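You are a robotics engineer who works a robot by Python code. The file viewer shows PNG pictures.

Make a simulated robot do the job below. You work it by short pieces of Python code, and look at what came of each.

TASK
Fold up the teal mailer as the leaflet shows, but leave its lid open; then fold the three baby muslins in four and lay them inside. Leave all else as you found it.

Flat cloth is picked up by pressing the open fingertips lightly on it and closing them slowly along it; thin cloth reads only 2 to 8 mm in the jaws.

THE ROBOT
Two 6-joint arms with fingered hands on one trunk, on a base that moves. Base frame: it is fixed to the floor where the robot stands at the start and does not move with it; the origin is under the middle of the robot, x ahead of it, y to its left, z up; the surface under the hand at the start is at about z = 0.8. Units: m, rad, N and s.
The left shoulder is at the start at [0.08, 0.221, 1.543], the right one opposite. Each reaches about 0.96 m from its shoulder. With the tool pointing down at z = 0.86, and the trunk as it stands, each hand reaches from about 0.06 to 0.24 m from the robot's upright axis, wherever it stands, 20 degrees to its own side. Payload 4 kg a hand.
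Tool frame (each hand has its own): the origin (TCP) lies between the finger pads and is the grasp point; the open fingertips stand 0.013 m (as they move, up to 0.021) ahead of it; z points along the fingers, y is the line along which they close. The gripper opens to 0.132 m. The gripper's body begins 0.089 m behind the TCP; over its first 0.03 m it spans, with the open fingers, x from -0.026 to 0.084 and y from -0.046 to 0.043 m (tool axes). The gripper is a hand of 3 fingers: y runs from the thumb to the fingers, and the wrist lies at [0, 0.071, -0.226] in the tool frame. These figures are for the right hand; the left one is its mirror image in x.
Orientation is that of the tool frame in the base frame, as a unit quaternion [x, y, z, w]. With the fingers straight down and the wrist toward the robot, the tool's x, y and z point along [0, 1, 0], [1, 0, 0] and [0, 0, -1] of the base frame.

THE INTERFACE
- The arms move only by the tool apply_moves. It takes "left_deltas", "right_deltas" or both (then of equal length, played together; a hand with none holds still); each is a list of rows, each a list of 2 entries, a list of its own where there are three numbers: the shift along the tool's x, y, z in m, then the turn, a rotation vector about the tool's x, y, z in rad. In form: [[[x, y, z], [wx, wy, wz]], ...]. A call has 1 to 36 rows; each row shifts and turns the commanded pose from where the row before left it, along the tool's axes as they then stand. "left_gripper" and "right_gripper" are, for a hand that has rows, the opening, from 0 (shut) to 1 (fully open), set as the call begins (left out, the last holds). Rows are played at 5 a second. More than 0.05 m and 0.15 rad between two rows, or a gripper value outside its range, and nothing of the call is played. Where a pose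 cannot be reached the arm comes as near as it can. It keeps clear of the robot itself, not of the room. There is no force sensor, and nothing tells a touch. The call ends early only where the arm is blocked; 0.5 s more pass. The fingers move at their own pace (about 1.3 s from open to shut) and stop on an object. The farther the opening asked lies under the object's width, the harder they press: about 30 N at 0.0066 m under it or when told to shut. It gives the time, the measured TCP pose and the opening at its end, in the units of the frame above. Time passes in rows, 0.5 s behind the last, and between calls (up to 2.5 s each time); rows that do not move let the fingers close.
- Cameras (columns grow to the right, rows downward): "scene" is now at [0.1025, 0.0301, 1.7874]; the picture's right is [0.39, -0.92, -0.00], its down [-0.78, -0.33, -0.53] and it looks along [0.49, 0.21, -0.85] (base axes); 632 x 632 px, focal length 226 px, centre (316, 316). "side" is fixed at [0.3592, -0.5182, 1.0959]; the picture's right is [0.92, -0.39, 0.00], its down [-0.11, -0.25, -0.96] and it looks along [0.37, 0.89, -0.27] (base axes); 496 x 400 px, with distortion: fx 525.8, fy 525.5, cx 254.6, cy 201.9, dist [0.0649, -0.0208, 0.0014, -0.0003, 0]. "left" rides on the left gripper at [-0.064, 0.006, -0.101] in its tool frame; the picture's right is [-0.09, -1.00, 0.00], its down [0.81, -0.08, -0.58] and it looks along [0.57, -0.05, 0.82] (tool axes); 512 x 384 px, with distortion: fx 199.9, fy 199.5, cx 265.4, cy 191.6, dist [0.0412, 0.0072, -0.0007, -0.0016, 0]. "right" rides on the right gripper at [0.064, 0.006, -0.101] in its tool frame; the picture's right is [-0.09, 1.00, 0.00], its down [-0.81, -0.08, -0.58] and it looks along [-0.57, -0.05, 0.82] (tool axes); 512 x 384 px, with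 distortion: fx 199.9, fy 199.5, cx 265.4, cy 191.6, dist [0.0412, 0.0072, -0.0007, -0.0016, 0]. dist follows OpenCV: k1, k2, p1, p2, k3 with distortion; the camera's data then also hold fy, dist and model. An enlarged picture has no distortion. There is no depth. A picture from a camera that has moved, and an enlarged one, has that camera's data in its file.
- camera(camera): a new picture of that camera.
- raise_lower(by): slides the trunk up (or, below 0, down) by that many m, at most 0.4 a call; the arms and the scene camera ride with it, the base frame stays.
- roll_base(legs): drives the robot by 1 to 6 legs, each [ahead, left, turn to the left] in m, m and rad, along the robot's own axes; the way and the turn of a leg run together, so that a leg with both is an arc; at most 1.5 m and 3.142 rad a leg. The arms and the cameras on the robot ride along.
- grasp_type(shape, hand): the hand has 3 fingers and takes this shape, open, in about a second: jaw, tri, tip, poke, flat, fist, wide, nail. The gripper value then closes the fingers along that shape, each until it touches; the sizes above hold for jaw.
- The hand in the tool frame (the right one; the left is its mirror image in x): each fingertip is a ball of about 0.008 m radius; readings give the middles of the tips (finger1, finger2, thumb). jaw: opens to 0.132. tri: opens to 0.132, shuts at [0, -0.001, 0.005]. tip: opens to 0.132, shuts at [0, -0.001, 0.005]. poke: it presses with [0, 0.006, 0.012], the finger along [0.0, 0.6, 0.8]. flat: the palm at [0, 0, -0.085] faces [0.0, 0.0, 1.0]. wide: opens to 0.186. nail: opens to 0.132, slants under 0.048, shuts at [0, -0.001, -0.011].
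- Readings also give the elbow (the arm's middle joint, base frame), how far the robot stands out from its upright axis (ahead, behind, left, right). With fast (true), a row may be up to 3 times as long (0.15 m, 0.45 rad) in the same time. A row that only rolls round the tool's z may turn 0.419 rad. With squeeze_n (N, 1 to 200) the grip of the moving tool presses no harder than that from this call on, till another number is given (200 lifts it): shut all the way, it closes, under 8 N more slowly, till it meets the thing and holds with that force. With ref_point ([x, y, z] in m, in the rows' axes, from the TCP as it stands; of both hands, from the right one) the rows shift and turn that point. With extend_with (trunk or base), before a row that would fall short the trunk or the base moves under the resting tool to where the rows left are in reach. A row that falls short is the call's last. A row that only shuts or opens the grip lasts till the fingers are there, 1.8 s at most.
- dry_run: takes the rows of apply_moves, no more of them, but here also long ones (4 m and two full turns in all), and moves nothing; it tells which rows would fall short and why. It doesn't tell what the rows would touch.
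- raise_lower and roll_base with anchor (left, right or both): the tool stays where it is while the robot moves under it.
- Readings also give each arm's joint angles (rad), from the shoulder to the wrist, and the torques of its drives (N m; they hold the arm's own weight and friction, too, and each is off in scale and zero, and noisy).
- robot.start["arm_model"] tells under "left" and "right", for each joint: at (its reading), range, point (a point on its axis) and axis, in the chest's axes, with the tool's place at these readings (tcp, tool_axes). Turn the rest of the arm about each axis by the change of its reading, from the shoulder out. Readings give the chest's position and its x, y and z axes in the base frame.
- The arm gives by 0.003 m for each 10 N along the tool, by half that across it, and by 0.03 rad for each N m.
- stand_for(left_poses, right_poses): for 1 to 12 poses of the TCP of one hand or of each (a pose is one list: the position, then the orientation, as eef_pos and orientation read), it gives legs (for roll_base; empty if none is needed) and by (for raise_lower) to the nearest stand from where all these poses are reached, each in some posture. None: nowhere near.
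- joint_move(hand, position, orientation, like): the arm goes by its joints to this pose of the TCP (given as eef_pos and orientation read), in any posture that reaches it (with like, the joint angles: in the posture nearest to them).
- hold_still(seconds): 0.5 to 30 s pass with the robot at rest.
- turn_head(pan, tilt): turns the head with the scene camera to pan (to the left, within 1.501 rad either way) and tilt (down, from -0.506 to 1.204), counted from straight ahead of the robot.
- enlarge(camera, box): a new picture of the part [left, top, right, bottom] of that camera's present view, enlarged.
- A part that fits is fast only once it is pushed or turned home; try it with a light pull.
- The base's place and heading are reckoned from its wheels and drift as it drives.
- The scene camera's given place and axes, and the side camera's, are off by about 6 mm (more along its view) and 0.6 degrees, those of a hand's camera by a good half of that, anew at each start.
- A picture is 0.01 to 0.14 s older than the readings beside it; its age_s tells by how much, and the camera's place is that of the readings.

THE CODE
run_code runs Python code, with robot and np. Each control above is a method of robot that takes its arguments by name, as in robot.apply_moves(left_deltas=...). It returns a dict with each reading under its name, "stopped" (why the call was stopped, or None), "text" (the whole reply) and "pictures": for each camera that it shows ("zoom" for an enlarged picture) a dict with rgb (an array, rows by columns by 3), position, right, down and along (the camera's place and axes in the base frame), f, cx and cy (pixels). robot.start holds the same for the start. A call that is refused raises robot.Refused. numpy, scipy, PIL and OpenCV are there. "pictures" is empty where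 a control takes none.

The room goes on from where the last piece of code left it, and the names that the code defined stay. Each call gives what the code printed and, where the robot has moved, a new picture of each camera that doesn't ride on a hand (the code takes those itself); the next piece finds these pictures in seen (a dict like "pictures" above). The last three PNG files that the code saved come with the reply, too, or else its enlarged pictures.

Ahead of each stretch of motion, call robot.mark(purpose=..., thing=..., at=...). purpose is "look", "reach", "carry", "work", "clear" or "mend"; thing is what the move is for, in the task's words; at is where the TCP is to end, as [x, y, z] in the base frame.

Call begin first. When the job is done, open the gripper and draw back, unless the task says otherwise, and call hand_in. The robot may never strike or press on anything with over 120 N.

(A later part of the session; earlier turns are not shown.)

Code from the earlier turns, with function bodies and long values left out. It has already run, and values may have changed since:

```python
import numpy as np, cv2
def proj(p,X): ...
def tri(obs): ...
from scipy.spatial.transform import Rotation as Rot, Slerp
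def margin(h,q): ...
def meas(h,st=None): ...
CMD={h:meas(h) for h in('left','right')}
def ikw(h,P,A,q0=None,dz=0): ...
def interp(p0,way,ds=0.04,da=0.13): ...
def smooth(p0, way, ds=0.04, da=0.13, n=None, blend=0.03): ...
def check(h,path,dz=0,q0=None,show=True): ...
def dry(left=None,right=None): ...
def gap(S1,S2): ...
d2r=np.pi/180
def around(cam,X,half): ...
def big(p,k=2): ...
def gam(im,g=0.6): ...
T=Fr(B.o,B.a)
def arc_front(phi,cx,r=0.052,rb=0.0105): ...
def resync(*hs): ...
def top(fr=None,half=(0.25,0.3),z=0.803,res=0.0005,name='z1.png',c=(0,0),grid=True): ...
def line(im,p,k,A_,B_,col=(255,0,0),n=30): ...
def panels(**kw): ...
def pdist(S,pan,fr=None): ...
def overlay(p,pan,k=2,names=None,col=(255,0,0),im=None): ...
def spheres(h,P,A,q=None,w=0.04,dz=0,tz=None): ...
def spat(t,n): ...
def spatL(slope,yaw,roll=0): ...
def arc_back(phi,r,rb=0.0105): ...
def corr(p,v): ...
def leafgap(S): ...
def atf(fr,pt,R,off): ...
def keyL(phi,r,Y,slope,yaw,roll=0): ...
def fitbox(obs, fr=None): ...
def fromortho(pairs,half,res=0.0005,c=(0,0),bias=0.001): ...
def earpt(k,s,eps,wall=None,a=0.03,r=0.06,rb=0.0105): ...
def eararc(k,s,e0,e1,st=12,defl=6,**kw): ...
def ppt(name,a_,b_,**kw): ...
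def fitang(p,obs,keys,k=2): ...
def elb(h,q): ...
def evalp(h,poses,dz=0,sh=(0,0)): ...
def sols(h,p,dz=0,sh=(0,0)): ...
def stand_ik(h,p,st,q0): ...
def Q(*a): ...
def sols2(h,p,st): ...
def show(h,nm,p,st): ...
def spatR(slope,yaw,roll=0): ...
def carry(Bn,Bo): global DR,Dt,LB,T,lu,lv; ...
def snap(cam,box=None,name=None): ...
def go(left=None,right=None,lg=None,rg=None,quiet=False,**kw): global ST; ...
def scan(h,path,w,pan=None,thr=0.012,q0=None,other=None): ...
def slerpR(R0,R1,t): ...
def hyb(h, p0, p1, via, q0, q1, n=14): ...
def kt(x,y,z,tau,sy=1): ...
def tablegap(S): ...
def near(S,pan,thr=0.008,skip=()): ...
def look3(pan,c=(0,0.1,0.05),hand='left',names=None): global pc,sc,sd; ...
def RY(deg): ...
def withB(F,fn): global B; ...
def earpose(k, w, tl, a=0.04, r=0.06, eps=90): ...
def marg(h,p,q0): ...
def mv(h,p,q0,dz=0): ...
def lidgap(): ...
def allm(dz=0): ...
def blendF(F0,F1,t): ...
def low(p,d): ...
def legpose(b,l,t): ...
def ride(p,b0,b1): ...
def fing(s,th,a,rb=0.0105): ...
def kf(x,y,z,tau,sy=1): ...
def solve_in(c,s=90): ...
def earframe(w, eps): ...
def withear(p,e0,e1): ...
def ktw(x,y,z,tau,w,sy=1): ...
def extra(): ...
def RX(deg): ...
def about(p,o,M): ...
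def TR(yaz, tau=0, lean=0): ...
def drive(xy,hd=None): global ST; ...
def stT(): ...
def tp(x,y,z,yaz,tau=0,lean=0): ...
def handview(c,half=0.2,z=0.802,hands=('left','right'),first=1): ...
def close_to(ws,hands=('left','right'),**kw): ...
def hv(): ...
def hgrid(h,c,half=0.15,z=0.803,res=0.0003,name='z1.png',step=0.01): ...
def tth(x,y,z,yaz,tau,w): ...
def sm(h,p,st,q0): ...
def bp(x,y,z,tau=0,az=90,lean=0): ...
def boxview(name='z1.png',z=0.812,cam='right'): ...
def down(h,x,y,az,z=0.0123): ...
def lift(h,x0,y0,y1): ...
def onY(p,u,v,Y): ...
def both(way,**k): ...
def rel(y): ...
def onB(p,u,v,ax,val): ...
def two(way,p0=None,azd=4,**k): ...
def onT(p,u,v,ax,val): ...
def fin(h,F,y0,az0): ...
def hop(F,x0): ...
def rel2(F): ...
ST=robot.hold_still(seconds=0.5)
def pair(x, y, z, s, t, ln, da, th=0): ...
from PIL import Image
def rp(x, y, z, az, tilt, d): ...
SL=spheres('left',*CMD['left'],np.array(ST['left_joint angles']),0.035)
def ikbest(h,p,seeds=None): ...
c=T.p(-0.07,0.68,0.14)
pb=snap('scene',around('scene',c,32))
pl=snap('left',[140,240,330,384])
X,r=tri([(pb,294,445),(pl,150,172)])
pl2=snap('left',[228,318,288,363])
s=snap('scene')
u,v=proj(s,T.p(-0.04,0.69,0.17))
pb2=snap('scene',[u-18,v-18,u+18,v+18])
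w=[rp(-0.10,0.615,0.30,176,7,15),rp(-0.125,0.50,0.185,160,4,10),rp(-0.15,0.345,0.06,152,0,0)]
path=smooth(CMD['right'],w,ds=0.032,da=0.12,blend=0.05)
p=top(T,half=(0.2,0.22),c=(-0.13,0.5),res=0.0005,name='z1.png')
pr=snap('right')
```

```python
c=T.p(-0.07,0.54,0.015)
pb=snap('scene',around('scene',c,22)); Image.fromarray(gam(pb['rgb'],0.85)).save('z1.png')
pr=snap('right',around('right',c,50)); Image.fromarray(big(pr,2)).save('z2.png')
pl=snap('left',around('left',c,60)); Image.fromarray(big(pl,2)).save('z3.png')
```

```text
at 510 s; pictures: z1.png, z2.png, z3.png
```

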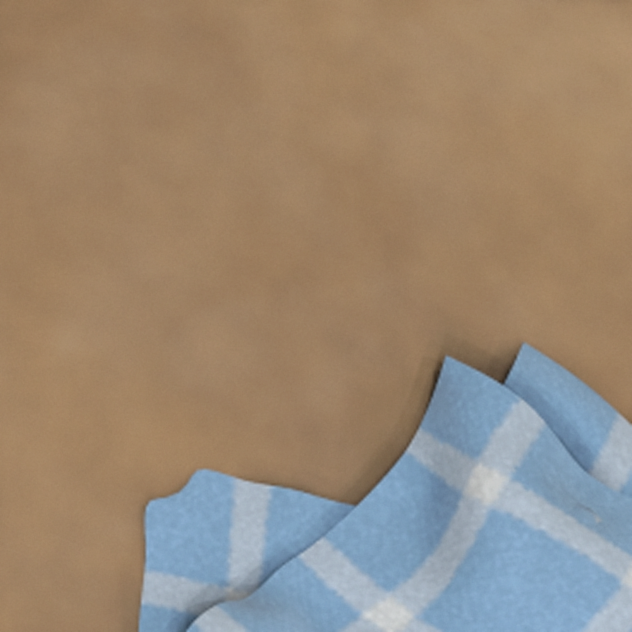

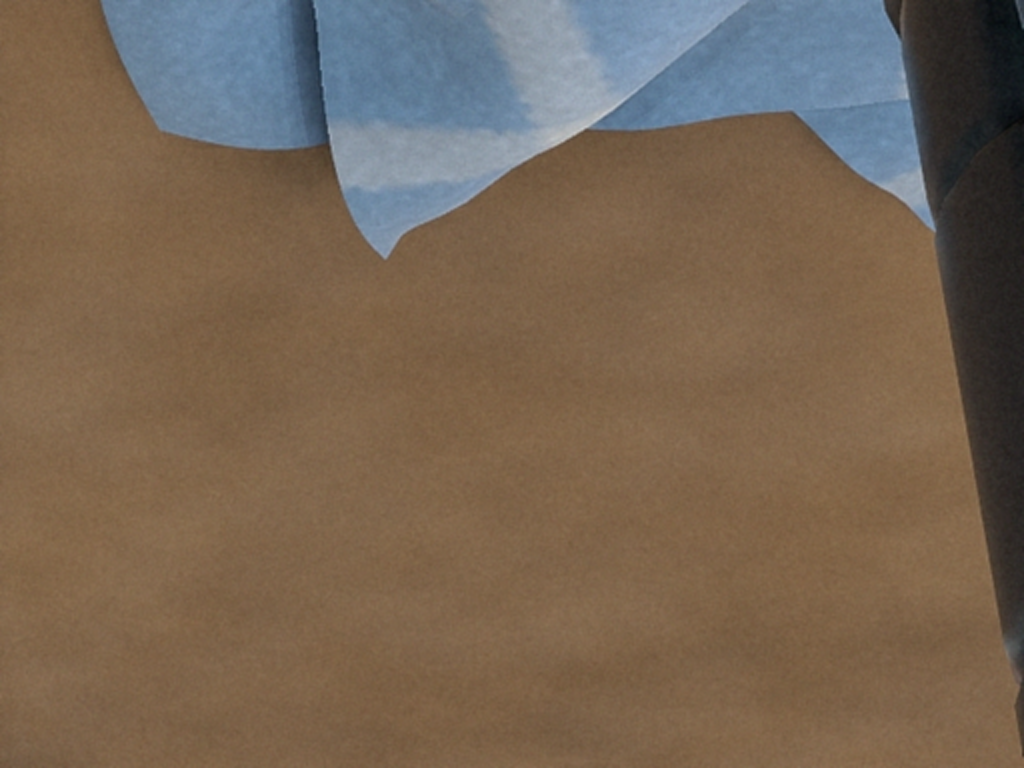

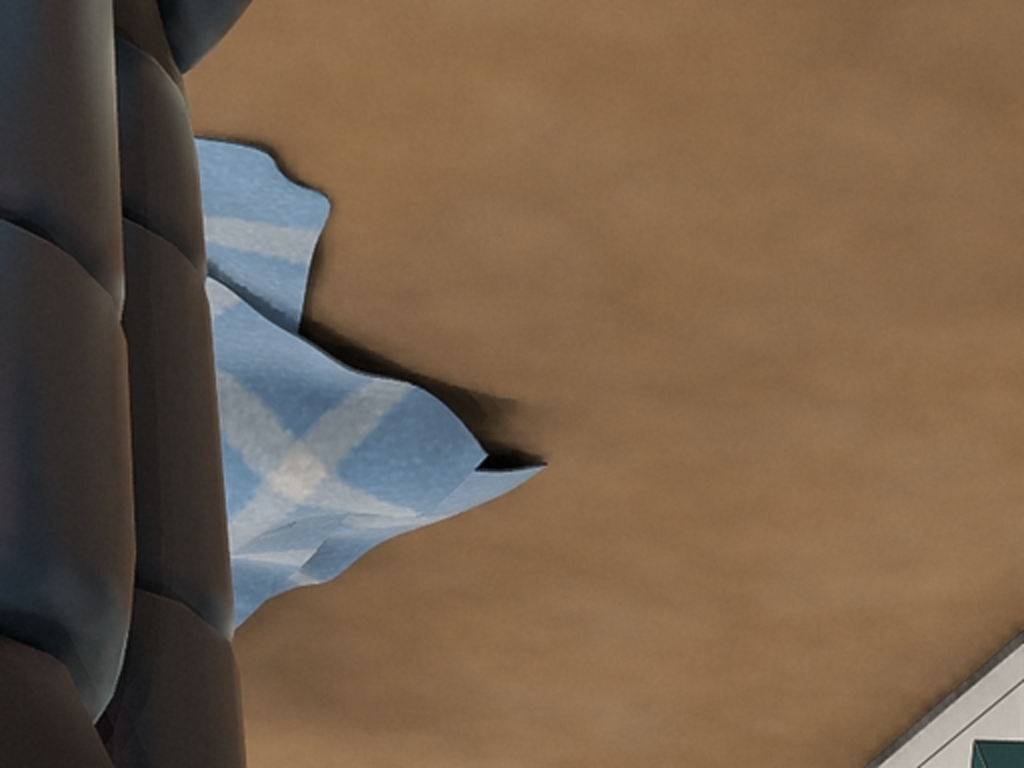

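```python
def tt(name,*obs):
    X,r=tri(list(obs)); print(name,T.inv(X).round(4),np.round(r,1)); return T.inv(X)
tt('A',(pb,446,356),(pr,193,129.5),(pl,243,228))
tt('A rl',(pr,193,129.5),(pl,243,228))
tt('B',(pb,524,343),(pr,80,65),(pl,273,232))
tt('B rl',(pr,80,65),(pl,273,232))
tt('cross',(pb,485,484),(pl,148,236))
tt('stripe on +Y edge',(pb,416,440),(pl,198,191),(pr,303,52))
tt('stripe on far edge',(pb,530,410),(pr,168,78),(pl,200,257))
for u,v in((80,65),(120,73),(160,73),(300,65),(350,62),(395,57)): print(onT(pr,u,v,2,0.012))
```

```text
A [-0.0661  0.5055  0.0136] [12.7 15.7  3.9]
A rl [-0.0671  0.5087  0.0128] [7.6 4.3]
B [-0.0461  0.4833  0.0003] [12.9 15.1  3.5]
B rl [-0.0471  0.4864 -0.0005] [6.8 3.6]
cross [-0.1002  0.484   0.0161] [6.6 4.4]
stripe on +Y edge [-0.0932  0.5069  0.0033] [21.6  8.8 35.3]
stripe on far edge [-0.0755  0.4788  0.0174] [13.3 13.6  2.9]
[-0.06   0.47   0.012]
[-0.066  0.478  0.012]
[-0.074  0.483  0.012]
[-0.104  0.499  0.012]
[-0.115  0.504  0.012]
[-0.125  0.508  0.012]
at 510 s; pictures: none, as the robot has not moved
```

```python
wl=[tp(-0.11,0.62,0.105,186,1.4,0),tp(-0.097,0.50,0.062,178,1.4,0)]
wr=[tp(-0.15,0.345,0.06,152,0,-10)]
pl_=smooth(CMD['left'],wl,ds=0.04); pr_=smooth(CMD['right'],wr,n=len(pl_))
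qr=check('right',pr_); oth=[spheres('right',*p,q,0.0) for p,q in zip(pr_,qr)]
ql=scan('left',pl_,0.03,other=oth)
pe=tp(-0.097,0.497,0.012,178,1.4,0); q,e=ikw('left',*pe,ql[-1]); print(q.round(2),e,'gap',gap(spheres('left',*pe,q,0.025),oth[-1]),'wrist R',T.inv(oth[-1][-11,:3]).round(3))
dry(left=pl_,right=pr_)
```

```text
right rows 10 err 0.0000 margin 0.33 jump 0.03 q end [ 0.12 -0.2   1.8  -0.14 -0.9  -2.67]
left rows 10 err 0.0000 margin 0.32 jump 0.14 q end [-0.71  0.31  1.23 -0.47 -1.03 -2.33]
[-0.71  0.36  0.    1.01 -0.53 -0.89 -2.22] 9.596206681976228e-08 gap 0.055418756761032056 wrist R [-0.23   0.344  0.282]
every row is in reach
left fingertips at the last pose, as now bent (base frame): [[0.335, 0.571, 0.857], [0.342, 0.548, 0.857], [0.389, 0.577, 0.857]]
right fingertips at the last pose, as now bent (base frame): [[0.362, 0.394, 0.852], [0.365, 0.417, 0.857], [0.37, 0.404, 0.857]]
at 510 s; pictures: scene, side
```

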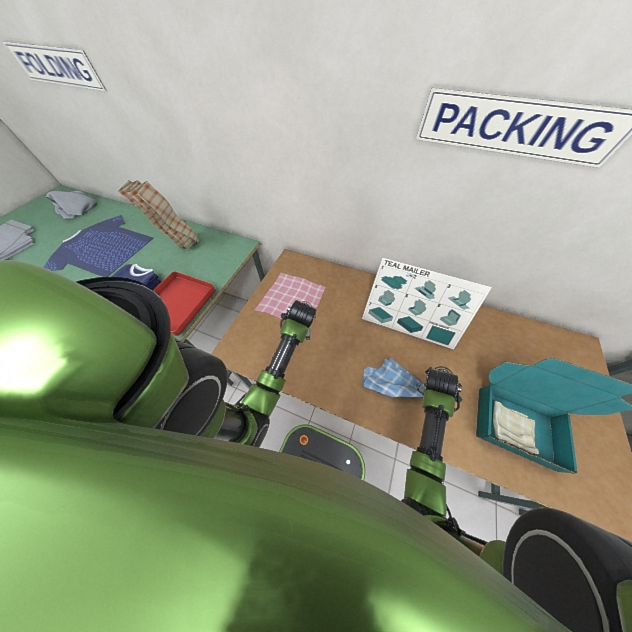

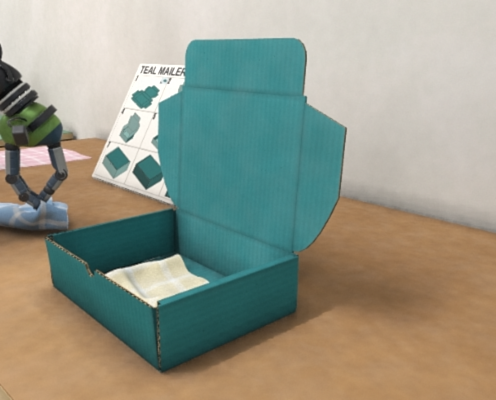

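```python
robot.mark(purpose='reach',thing='blue muslin',at=wl[-1][0].tolist())
go(left=pl_,right=pr_,lg=0.025/0.132,quiet=True); stT()
pl=snap('left'); Image.fromarray(big(pl,2)).save('z1.png')
pl3=snap('left',around('left',T.p(-0.095,0.49,0.012),70)); Image.fromarray(big(pl3,2)).save('z2.png')
```

```text
l tcp [-0.0953  0.4998  0.0617] off mm [ 0.7 -0.2  0.7] rot [ 0.004  0.001 -0.002] w 0.0242 tips [[-0.1152, 0.5124, 0.0572], [-0.1163, 0.4888, 0.0575], [-0.0742, 0.4991, 0.057]]
   q [-0.716, 0.304, 0.0, 1.243, -0.475, -1.044, -2.327] tq [-0.67, 15.36, 0.21, 7.15, -0.31, 0.37, -0.24]
r tcp [-0.1492  0.3449  0.0599] off mm [-0.2 -0.1  0.9] rot [-0.001  0.005  0.006] w 0.0 tips [[-0.1581, 0.3372, 0.0518], [-0.1467, 0.3583, 0.0568], [-0.1458, 0.3438, 0.0569]]
   q [0.124, -0.206, 0.0, 1.817, -0.127, -0.908, -2.681] tq [-0.77, 6.76, -1.51, 7.68, -0.2, 0.51, -0.03]
t 513.0 stopped None
at 513 s; pictures: scene, side, z1.png, z2.png
```

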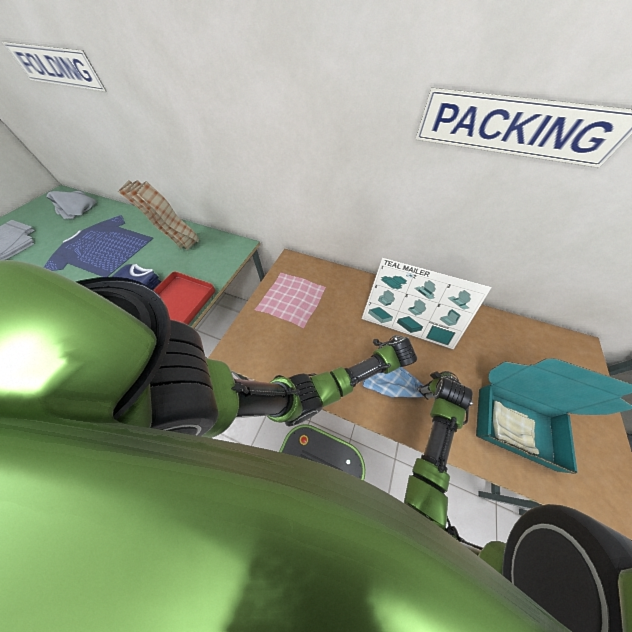

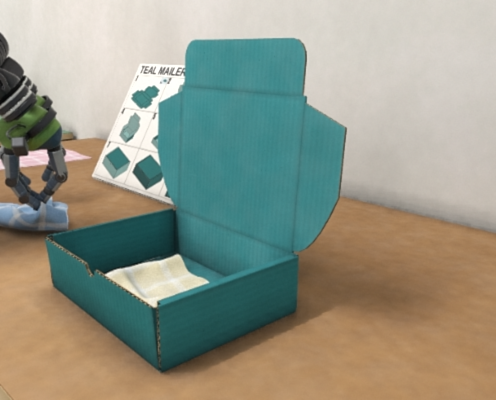

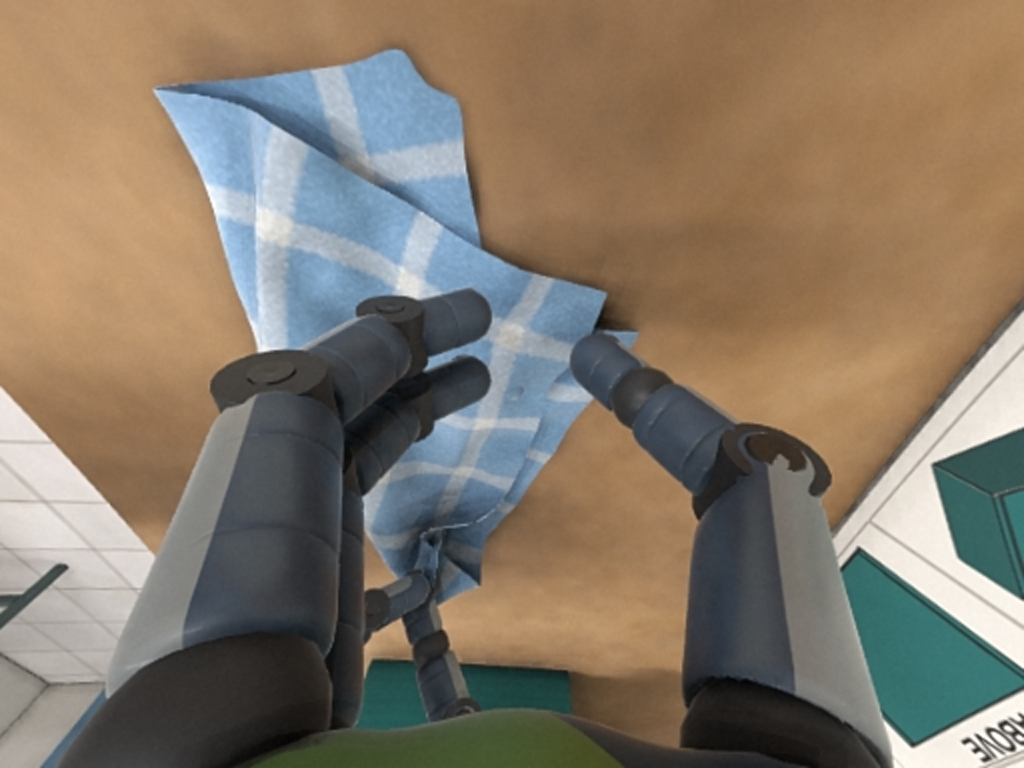

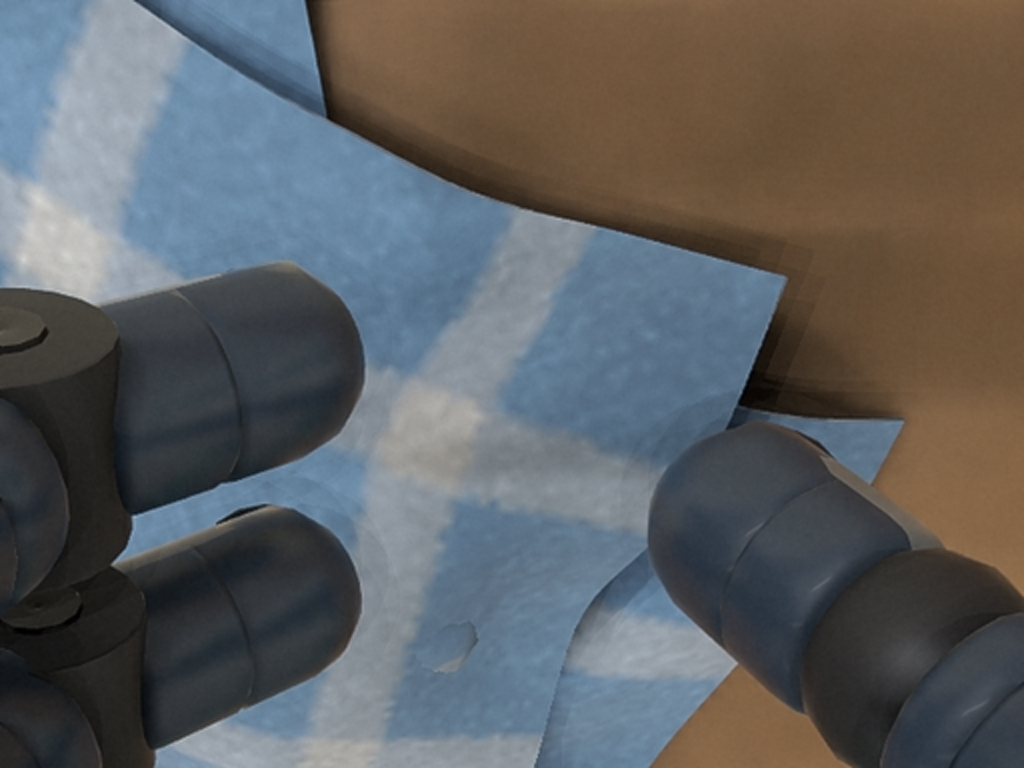

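```python
tt('A',(pl3,393,138.5),(pr,193,129.5),(pb,446,356)); tt('A2',(pl3,393,138.5),(pr,193,129.5))
tt('B',(pl3,451.5,210.5),(pr,80,65),(pb,524,343))
tt('cross',(pl3,215,217),(pb,485,484))
tt('stripe edge',(pl3,276,108),(pb,416,440))
for z in(0.006,0.013):
    print(z,[onT(pl3,u/2,v/2,2,z).tolist() for u,v in((786,277),(552,216),(440,178),(330,120),(180,25),(740,405),(450,645))])
im=big(pl3,2).copy()
P,A=tp(-0.099,0.499,0.012,178,1.4,0)
for t in ST['left_fingertips']:
    X=P+A@np.array(t); print(T.inv(X).round(4)); X=X.copy(); X[2]=0.811; u,v=proj(pl3,X)*2; cv2.circle(im,(int(u),int(v)),12,(255,0,0),2)
Image.fromarray(im).save('z1.png')
```

```text
A [-0.0672  0.505   0.0153] [ 4.1 14.3 12.1]
A2 [-0.0684  0.506   0.0139] [8.2 6.9]
B [-0.0475  0.4827  0.0023] [ 3.2 13.9 11.8]
cross [-0.1024  0.4864  0.0223] [10.1  7.4]
stripe edge [-0.0909  0.5064  0.009 ] [11.1  7.9]
0.006 [[-0.065, 0.502, 0.006], [-0.092, 0.508, 0.006], [-0.104, 0.511, 0.006], [-0.116, 0.516, 0.006], [-0.131, 0.525, 0.006], [-0.068, 0.486, 0.006], [-0.101, 0.448, 0.006]]
0.013 [[-0.067, 0.505, 0.013], [-0.092, 0.51, 0.013], [-0.104, 0.513, 0.013], [-0.115, 0.519, 0.013], [-0.13, 0.527, 0.013], [-0.069, 0.49, 0.013], [-0.101, 0.454, 0.013]]
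[-0.118   0.5116  0.0064]
[-0.119   0.488   0.0068]
[-0.0769  0.4984  0.0063]
at 513 s; pictures: z1.png
```

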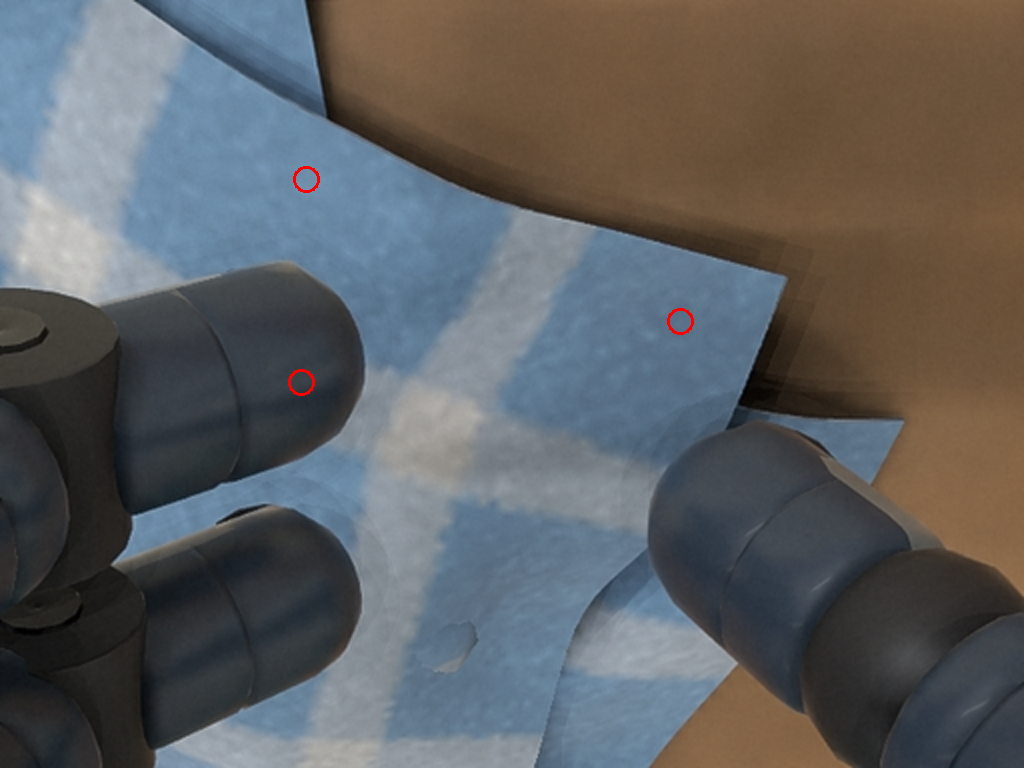

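```python
pe=tp(-0.0975,0.5005,0.012,171,1.4,0)
path=smooth(CMD['left'],[tp(-0.0975,0.5005,0.032,171,1.4,0),pe],ds=0.015,blend=0.01)
robot.mark(purpose='reach',thing='blue muslin',at=pe[0].tolist())
go(left=path,quiet=True); stT()
go(left=[pe]*7,lg=0,squeeze_n=30,quiet=True); stT()
pl=snap('left'); Image.fromarray(big(pl,2)).save('z1.png')
pr=snap('right',around('right',T.p(-0.095,0.49,0.02),60)); Image.fromarray(big(pr,2)).save('z2.png')
```

```text
l tcp [-0.0948  0.4996  0.0152] off mm [ 1.7 -0.9  4.2] rot [ 0.002 -0.002 -0.001] w 0.0251 tips [[-0.1131, 0.5146, 0.0106], [-0.117, 0.4913, 0.0109], [-0.0749, 0.4968, 0.0105]]
   q [-0.702, 0.325, 0.0, 1.073, -0.449, -0.848, -2.395] tq [-0.47, 11.97, -0.1, 4.04, 0.12, 0.26, -0.17]
r tcp [-0.1494  0.3453  0.0603] off mm [-0.4  0.3  1.3] rot [-0.001  0.005  0.006] w 0.0 tips [[-0.1584, 0.3376, 0.0522], [-0.1469, 0.3587, 0.0572], [-0.1461, 0.3443, 0.0573]]
   q [0.124, -0.204, 0.0, 1.815, -0.129, -0.908, -2.681] tq [-0.71, 6.92, -1.48, 7.07, -0.15, 0.57, -0.03]
t 514.6 stopped None
l tcp [-0.0935  0.4989  0.0163] off mm [ 3.  -1.6  5.3] rot [ 0.001 -0.005 -0.001] w 0.0 tips [[-0.0961, 0.5116, 0.0094], [-0.0992, 0.4878, 0.0098], [-0.0855, 0.4969, 0.0109]]
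   q [-0.7, 0.325, 0.0, 1.077, -0.449, -0.848, -2.395] tq [-1.2, 10.26, 0.16, 2.88, 0.25, -0.49, -0.19]
r tcp [-0.1493  0.3451  0.0602] off mm [-0.3  0.1  1.2] rot [-0.001  0.005  0.006] w 0.0 tips [[-0.1582, 0.3374, 0.0521], [-0.1468, 0.3585, 0.0571], [-0.1459, 0.344, 0.0572]]
   q [0.124, -0.204, 0.0, 1.817, -0.127, -0.908, -2.681] tq [-0.69, 6.71, -1.13, 6.84, -0.19, 0.54, -0.03]
t 516.7 stopped None
at 517 s; pictures: scene, side, z1.png, z2.png
```

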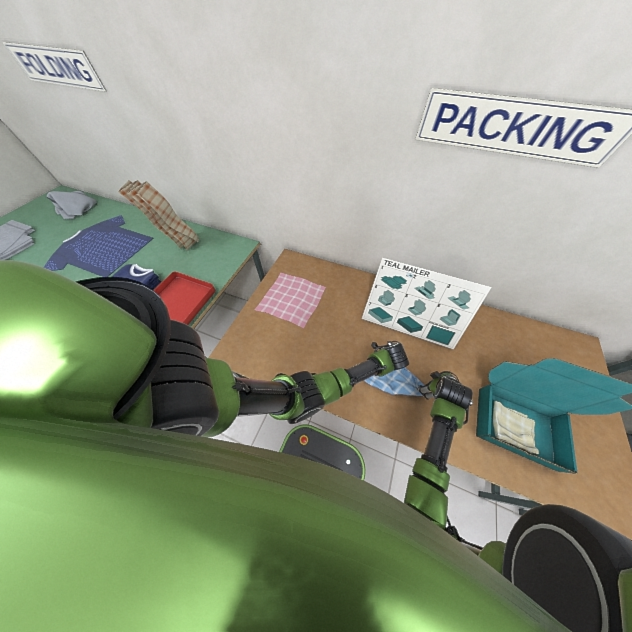

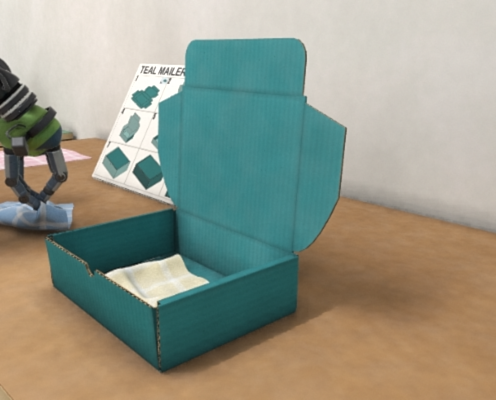

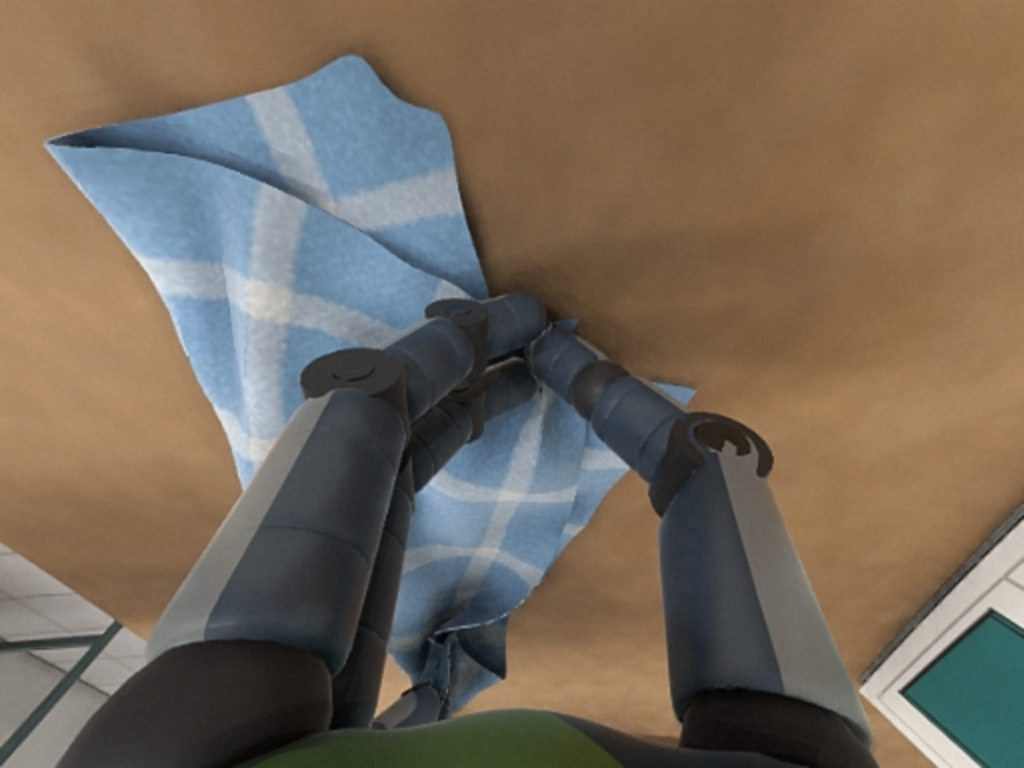

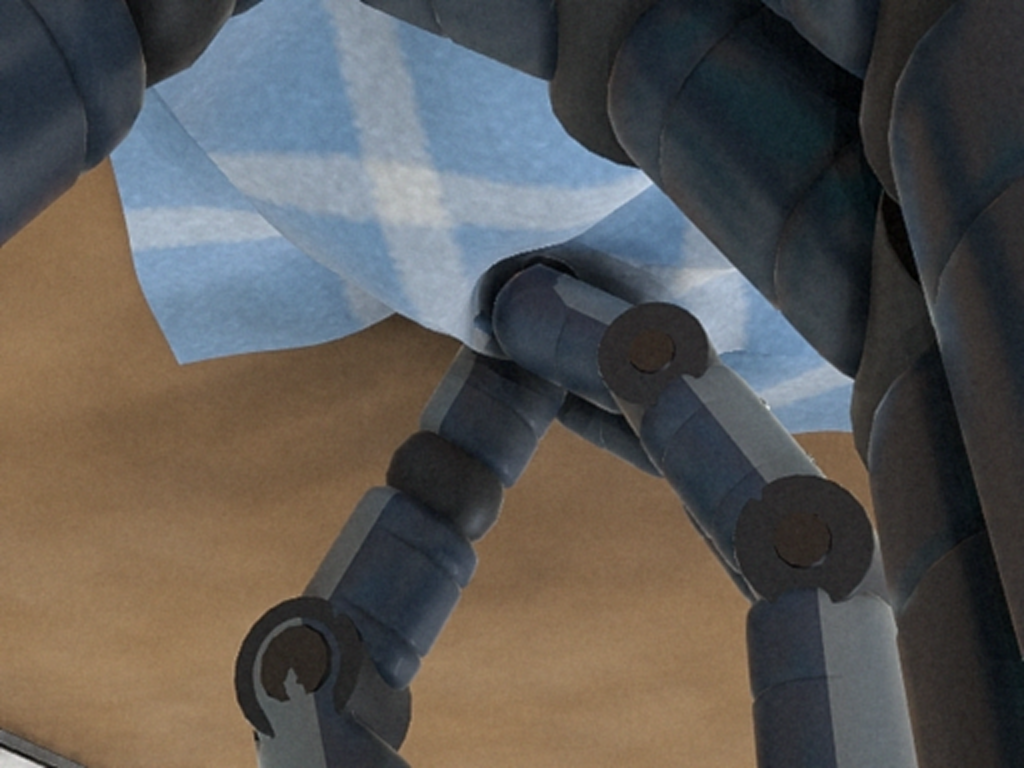

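```python
wl=[tp(-0.099,0.505,0.04,172,1.4,0),tp(-0.125,0.535,0.085,180,1,0)]
wr=[tp(-0.155,0.35,0.09,152,0,-8)]
pl_=smooth(CMD['left'],wl,ds=0.02); pr_=smooth(CMD['right'],wr,n=len(pl_))
robot.mark(purpose='mend',thing='blue muslin',at=wl[-1][0].tolist())
go(left=pl_,right=pr_,quiet=True); stT()
hv()
ps=snap('side',around('side',T.p(-0.13,0.45,0.06),70)); Image.fromarray(big(ps,2)).save('z3.png')
```

```text
l tcp [-0.1233  0.5346  0.0849] off mm [ 0.7 -0.4  0.9] rot [-0.003  0.005 -0.005] w 0.0 tips [[-0.1245, 0.5468, 0.08], [-0.1253, 0.5226, 0.0796], [-0.1171, 0.5348, 0.0815]]
   q [-0.7, 0.171, 0.0, 1.491, -0.456, -1.147, -2.365] tq [0.1, 13.76, 0.35, 7.22, -0.62, 0.14, -0.29]
r tcp [-0.1541  0.35    0.09  ] off mm [-0.1 -0.   1. ] rot [ 0.001 -0.003  0.003] w 0.0 tips [[-0.1631, 0.3421, 0.0822], [-0.1516, 0.3633, 0.0865], [-0.1508, 0.3488, 0.0871]]
   q [0.087, -0.218, 0.0, 1.918, -0.178, -1.007, -2.651] tq [0.12, 6.51, -1.49, 7.82, -0.34, 0.53, -0.27]
t 518.8 stopped None
at 519 s; pictures: scene, side, z1.png, z2.png, z3.png
```

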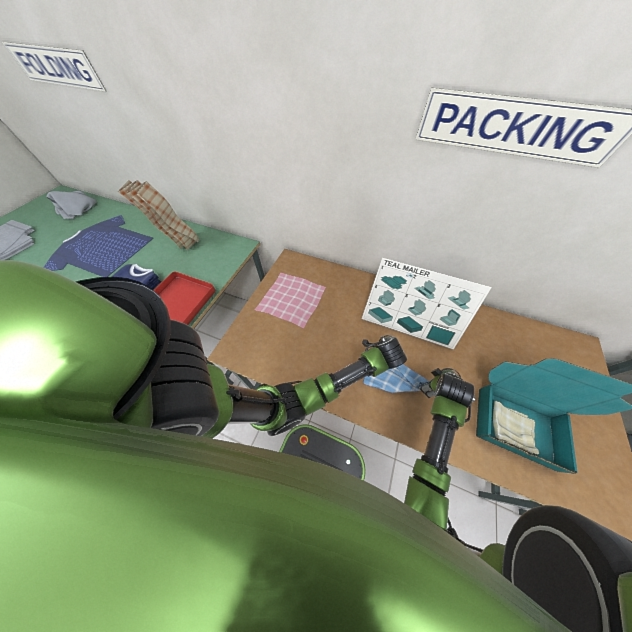

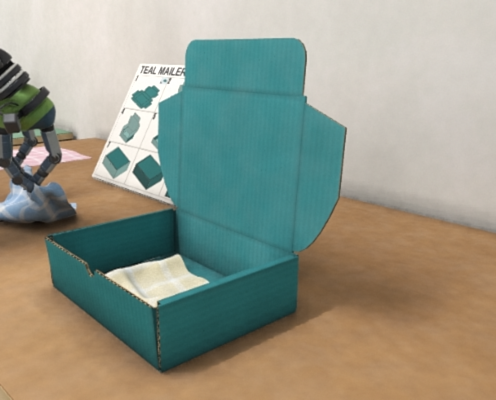

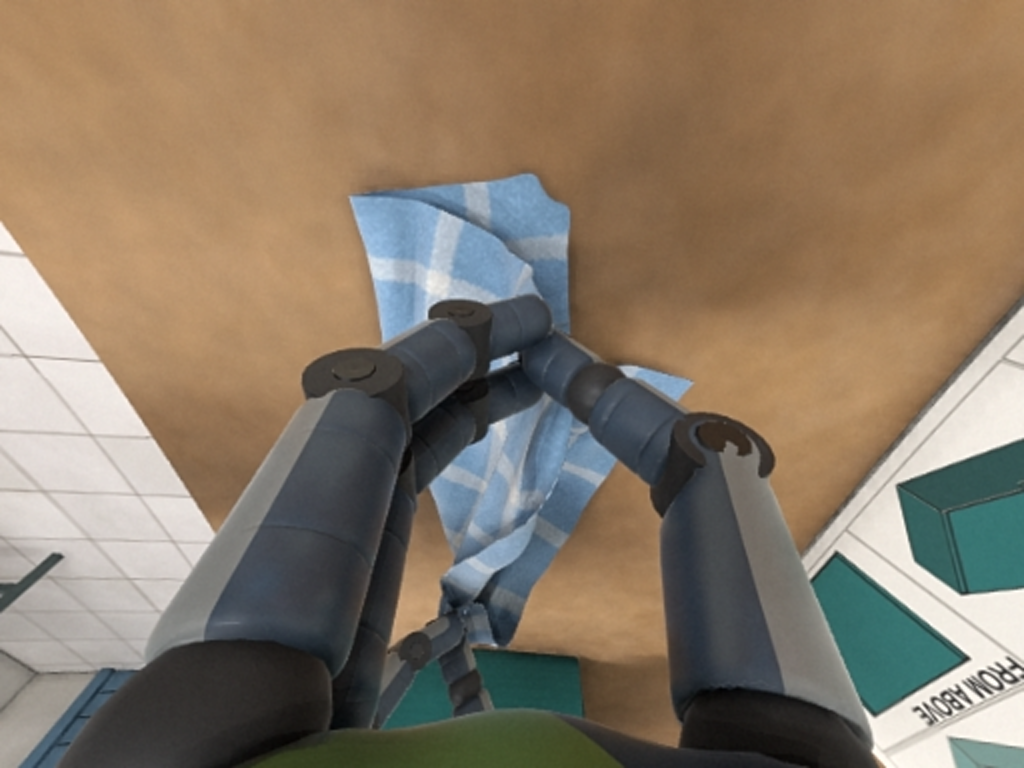

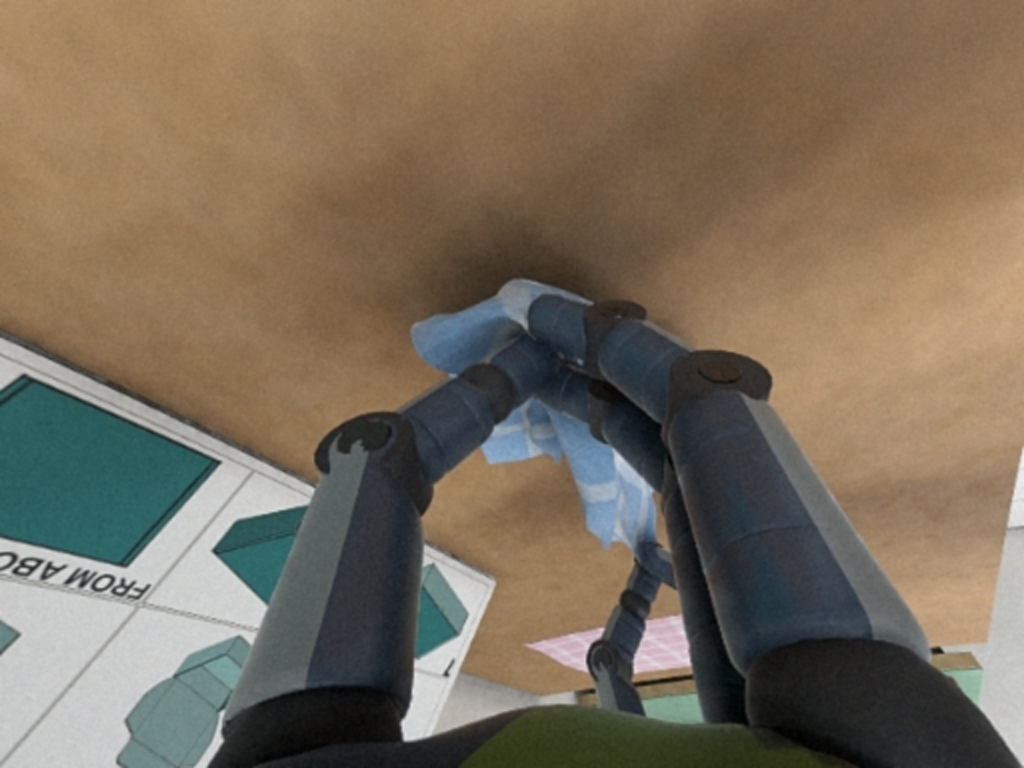

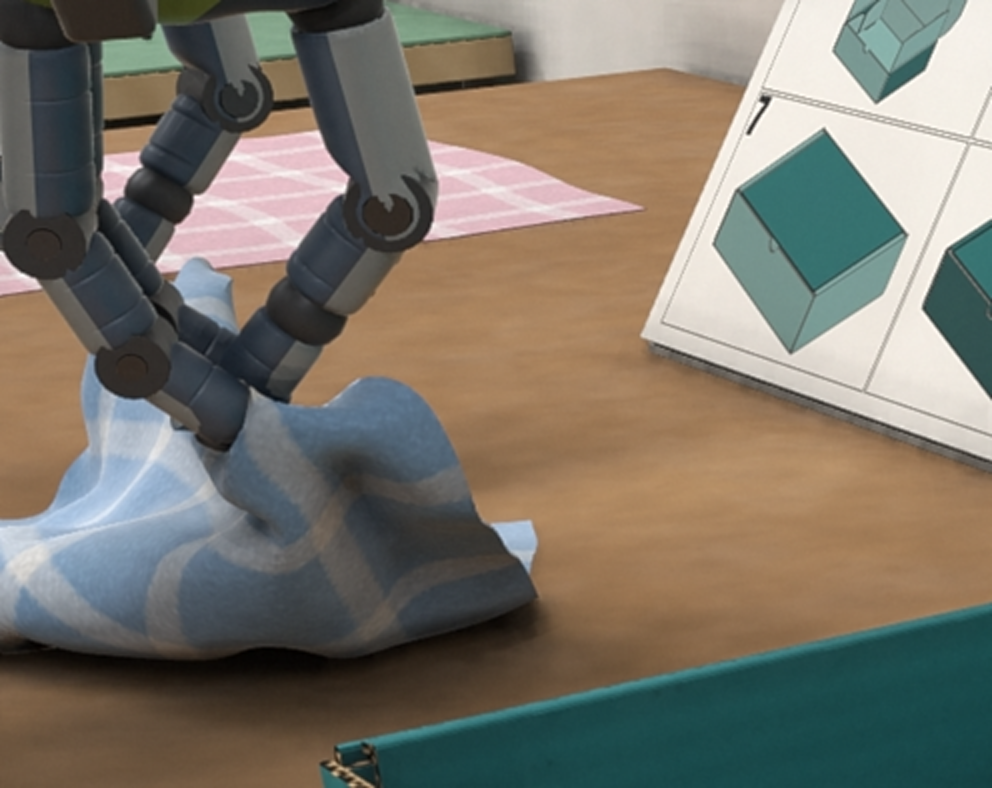

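```python
def duo(m,th,z,sp,azl,azr,t=0,ll=0,lr=0,tr=None):
    u=np.array([-np.sin(th*d2r),np.cos(th*d2r)])*sp/2
    return tp(m[0]+u[0],m[1]+u[1],z,azl,t,ll),tp(m[0]-u[0],m[1]-u[1],z,azr,t if tr is None else tr,lr)
def both(way,p0=None,**k):
    p0=p0 or CMD; w={'left':[a for a,b in way],'right':[b for a,b in way]}
    n=max(len(smooth(p0[h],w[h],**k)) for h in w)
    # common timing: both hands pass their via poses together
    d={h:[p0[h]] for h in w}
    for i in range(len(way)):
        seg={h:interp(d[h][-1],[w[h][i]],0.002,0.01) for h in w}; m=max(len(s) for s in seg.values())
        for h in w: d[h]+=interp(d[h][-1],[(*w[h][i],m)],1,10)
    ds=k.get('ds',0.04); da=k.get('da',0.13); bl=int(k.get('blend',0.03)/0.002); Y={}; st=0
    for h in w:
        Ps=np.array([p for p,_ in d[h]]); Q=Rot.from_matrix(np.array([r for _,r in d[h]])).as_quat()
        for i in range(1,len(Q)):
            if Q[i]@Q[i-1]<0: Q[i]*=-1
        X=np.c_[Ps,Q]; Z=X.copy()
        for i in range(len(X)):
            j=min(bl,i,len(X)-1-i); Z[i]=X[i-j:i+j+1].mean(0)
        Y[h]=Z; Rs=Rot.from_quat(Z[:,3:]); st=np.maximum(st,np.maximum(np.linalg.norm(np.diff(Z[:,:3],axis=0),axis=1)/ds,(Rs[:-1].inv()*Rs[1:]).magnitude()/da))
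    s=np.r_[0,np.cumsum(st+1e-9)]; N=max(k.get('n',0),int(np.ceil(s[-1]))+1,2)
    wt=np.ones(N); wt[0]=wt[-1]=0.5; u=np.cumsum(wt)/wt.sum()*s[-1]; u[-1]=s[-1]; out=[]
    for h in('left','right'):
        R2=Slerp(s,Rot.from_quat(Y[h][:,3:]))(u).as_matrix()
        out.append([(np.array([np.interp(x,s,Y[h][:,j]) for j in range(3)]),R2[i]) for i,x in enumerate(u)])
    return out
def scan2(L,R_,wl=0.0,wr=0.0,q0=(None,None),verbose=True):
    qr=check('right',R_,0,q0[1],show=False); oth=[spheres('right',*p,q,wr) for p,q in zip(R_,qr)]
    ql=scan('left',L,wl,other=oth,q0=q0[0]); qr=scan('right',R_,wr,q0=q0[1])
    if verbose:
        print(' mL',[float(round(margin('left',q),2)) for q in ql]); print(' mR',[float(round(margin('right',q),2)) for q in qr])
        print(' span',[float(round(np.linalg.norm(a[0]-b[0]),3)) for a,b in zip(L,R_)])
    return ql,qr
th=-15; dv=np.array([np.cos(th*d2r),np.sin(th*d2r)]); mF=np.array([-0.02,0.456])
for t0 in(0,-10):
    up=[duo(mF-0.16*dv,th,0.18,0.2,182,152,t0/2,0,-3),duo(mF-0.235*dv,th,0.285,0.205,185,152,t0)]
    L,R_=both(up,ds=0.03); ql,qr=scan2(L,R_); print(ql[-1].round(2),qr[-1].round(2))
lay=[duo(mF+s*dv,th,z,0.205,180,150,t) for s,z,t in((-0.20,0.225,0),(-0.11,0.135,5),(-0.02,0.07,10),(0.03,0.05,10),(0.005,0.022,5))]
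L2,R2=both(lay,p0={'left':L[-1],'right':R_[-1]},ds=0.03); scan2(L2,R2,q0=(ql[-1],qr[-1]));
```

```text
left rows 10 err 0.0000 margin 0.25 jump 0.11 q end [-0.72  0.02  2.29 -0.49 -1.76 -2.57]
right rows 10 err 0.0063 margin 0.00 jump 0.09 q end [-0.34 -0.29  2.57 -0.5  -1.75 -2.55]
 mL [0.62, 0.58, 0.55, 0.51, 0.49, 0.47, 0.45, 0.37, 0.29, 0.25]
 mR [0.38, 0.42, 0.45, 0.39, 0.32, 0.24, 0.17, 0.09, 0.02, 0.0]
 span [0.189, 0.192, 0.195, 0.198, 0.2, 0.201, 0.202, 0.203, 0.204, 0.205]
[-0.72  0.02  0.    2.29 -0.49 -1.76 -2.57] [-0.34 -0.29  0.    2.57 -0.5  -1.75 -2.55]
left rows 10 err 0.0000 margin 0.23 jump 0.11 q end [-0.81 -0.07  2.33 -0.64 -1.61 -2.49]
7 [-0.082  0.61   0.251]    other 0.030
8 [-0.097  0.614  0.273]    other 0.025
9 [-0.104  0.616  0.284]    other 0.023
right rows 10 err 0.0161 margin 0.00 jump 0.09 q end [-0.49 -0.4   2.57 -0.69 -1.61 -2.41]
 mL [0.63, 0.6, 0.58, 0.55, 0.53, 0.52, 0.43, 0.35, 0.27, 0.23]
 mR [0.39, 0.44, 0.45, 0.38, 0.3, 0.22, 0.14, 0.07, 0.0, 0.0]
 span [0.189, 0.192, 0.195, 0.198, 0.2, 0.201, 0.202, 0.203, 0.204, 0.205]
[-0.81 -0.07  0.    2.33 -0.64 -1.61 -2.49] [-0.49 -0.4   0.    2.57 -0.69 -1.61 -2.41]
left rows 14 err 0.0000 margin 0.27 jump 0.29 q end [-0.5   0.64  0.57 -0.43 -0.71 -2.39]
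0 [-0.097  0.615  0.271]    other 0.028
13 [0.129 0.561 0.021]  table:7(#0)   
right rows 14 err 0.0000 margin 0.01 jump 0.14 q end [-0.    0.2   1.27 -0.36 -0.96 -2.49]
13 [0.082 0.361 0.021]  table:7(#0)   
 mL [0.27, 0.37, 0.43, 0.42, 0.42, 0.42, 0.42, 0.43, 0.43, 0.43, 0.45, 0.49, 0.44, 0.54]
 mR [0.01, 0.1, 0.19, 0.29, 0.38, 0.47, 0.46, 0.45, 0.44, 0.43, 0.42, 0.42, 0.48, 0.51]
 span [0.205, 0.205, 0.205, 0.205, 0.205, 0.205, 0.205, 0.205, 0.205, 0.205, 0.205, 0.205, 0.205, 0.205]
at 519 s; pictures: none, as the robot has not moved
```

```python
mF=np.array([-0.018,0.49])
up=[duo(mF-0.165*dv,th,0.17,0.2,181,153,1,0,-4),duo(mF-0.22*dv,th,0.275,0.205,180,156,2,0,-2)]
L,R_=both(up,ds=0.03); ql,qr=scan2(L,R_); dry(L,R_)
if min(margin('right',q) for q in qr)>0.03:
    robot.mark(purpose='mend',thing='blue muslin',at=up[-1][1][0].tolist())
    go(L,R_,quiet=True); stT(); hv()
    c=T.p(-0.23,0.55,0.14); pb=snap('scene',around('scene',c,70)); Image.fromarray(gam(pb['rgb'],0.85)).save('z3.png')
```

```text
left rows 10 err 0.0000 margin 0.28 jump 0.11 q end [-0.58 -0.    2.28 -0.35 -1.7  -2.71]
right rows 10 err 0.0000 margin 0.05 jump 0.09 q end [-0.38 -0.24  2.51 -0.44 -1.74 -2.53]
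 mL [0.62, 0.56, 0.51, 0.46, 0.42, 0.38, 0.36, 0.33, 0.31, 0.28]
 mR [0.39, 0.44, 0.49, 0.44, 0.38, 0.31, 0.23, 0.16, 0.09, 0.05]
 span [0.189, 0.191, 0.194, 0.197, 0.199, 0.201, 0.202, 0.203, 0.204, 0.205]
every row is in reach
left fingertips at the last pose, as now bent (base frame): [[0.206, 0.677, 1.07], [0.214, 0.655, 1.07], [0.217, 0.669, 1.072]]
right fingertips at the last pose, as now bent (base frame): [[0.226, 0.451, 1.069], [0.227, 0.475, 1.071], [0.233, 0.462, 1.072]]
l tcp [-0.2032  0.6426  0.2752] off mm [-0.2 -3.3  1.2] rot [-0.005  0.001 -0.003] w 0.0 tips [[-0.2045, 0.6548, 0.2703], [-0.2053, 0.6306, 0.2699], [-0.1971, 0.6429, 0.2717]]
   q [-0.595, -0.003, 0.0, 2.292, -0.353, -1.702, -2.697] tq [3.72, 8.11, 0.31, 6.35, -3.07, 0.09, -1.24]
r tcp [-0.255   0.451   0.2761] off mm [1.  3.1 2.1] rot [ 0.014 -0.01   0.003] w 0.0 tips [[-0.2639, 0.442, 0.2695], [-0.2537, 0.4642, 0.2716], [-0.2518, 0.4499, 0.273]]
   q [-0.377, -0.246, 0.0, 2.529, -0.431, -1.733, -2.524] tq [2.37, 0.94, -1.22, 5.75, -2.65, -1.09, -1.48]
t 521.5 stopped None
at 523 s; pictures: scene, side, z1.png, z2.png, z3.png
```

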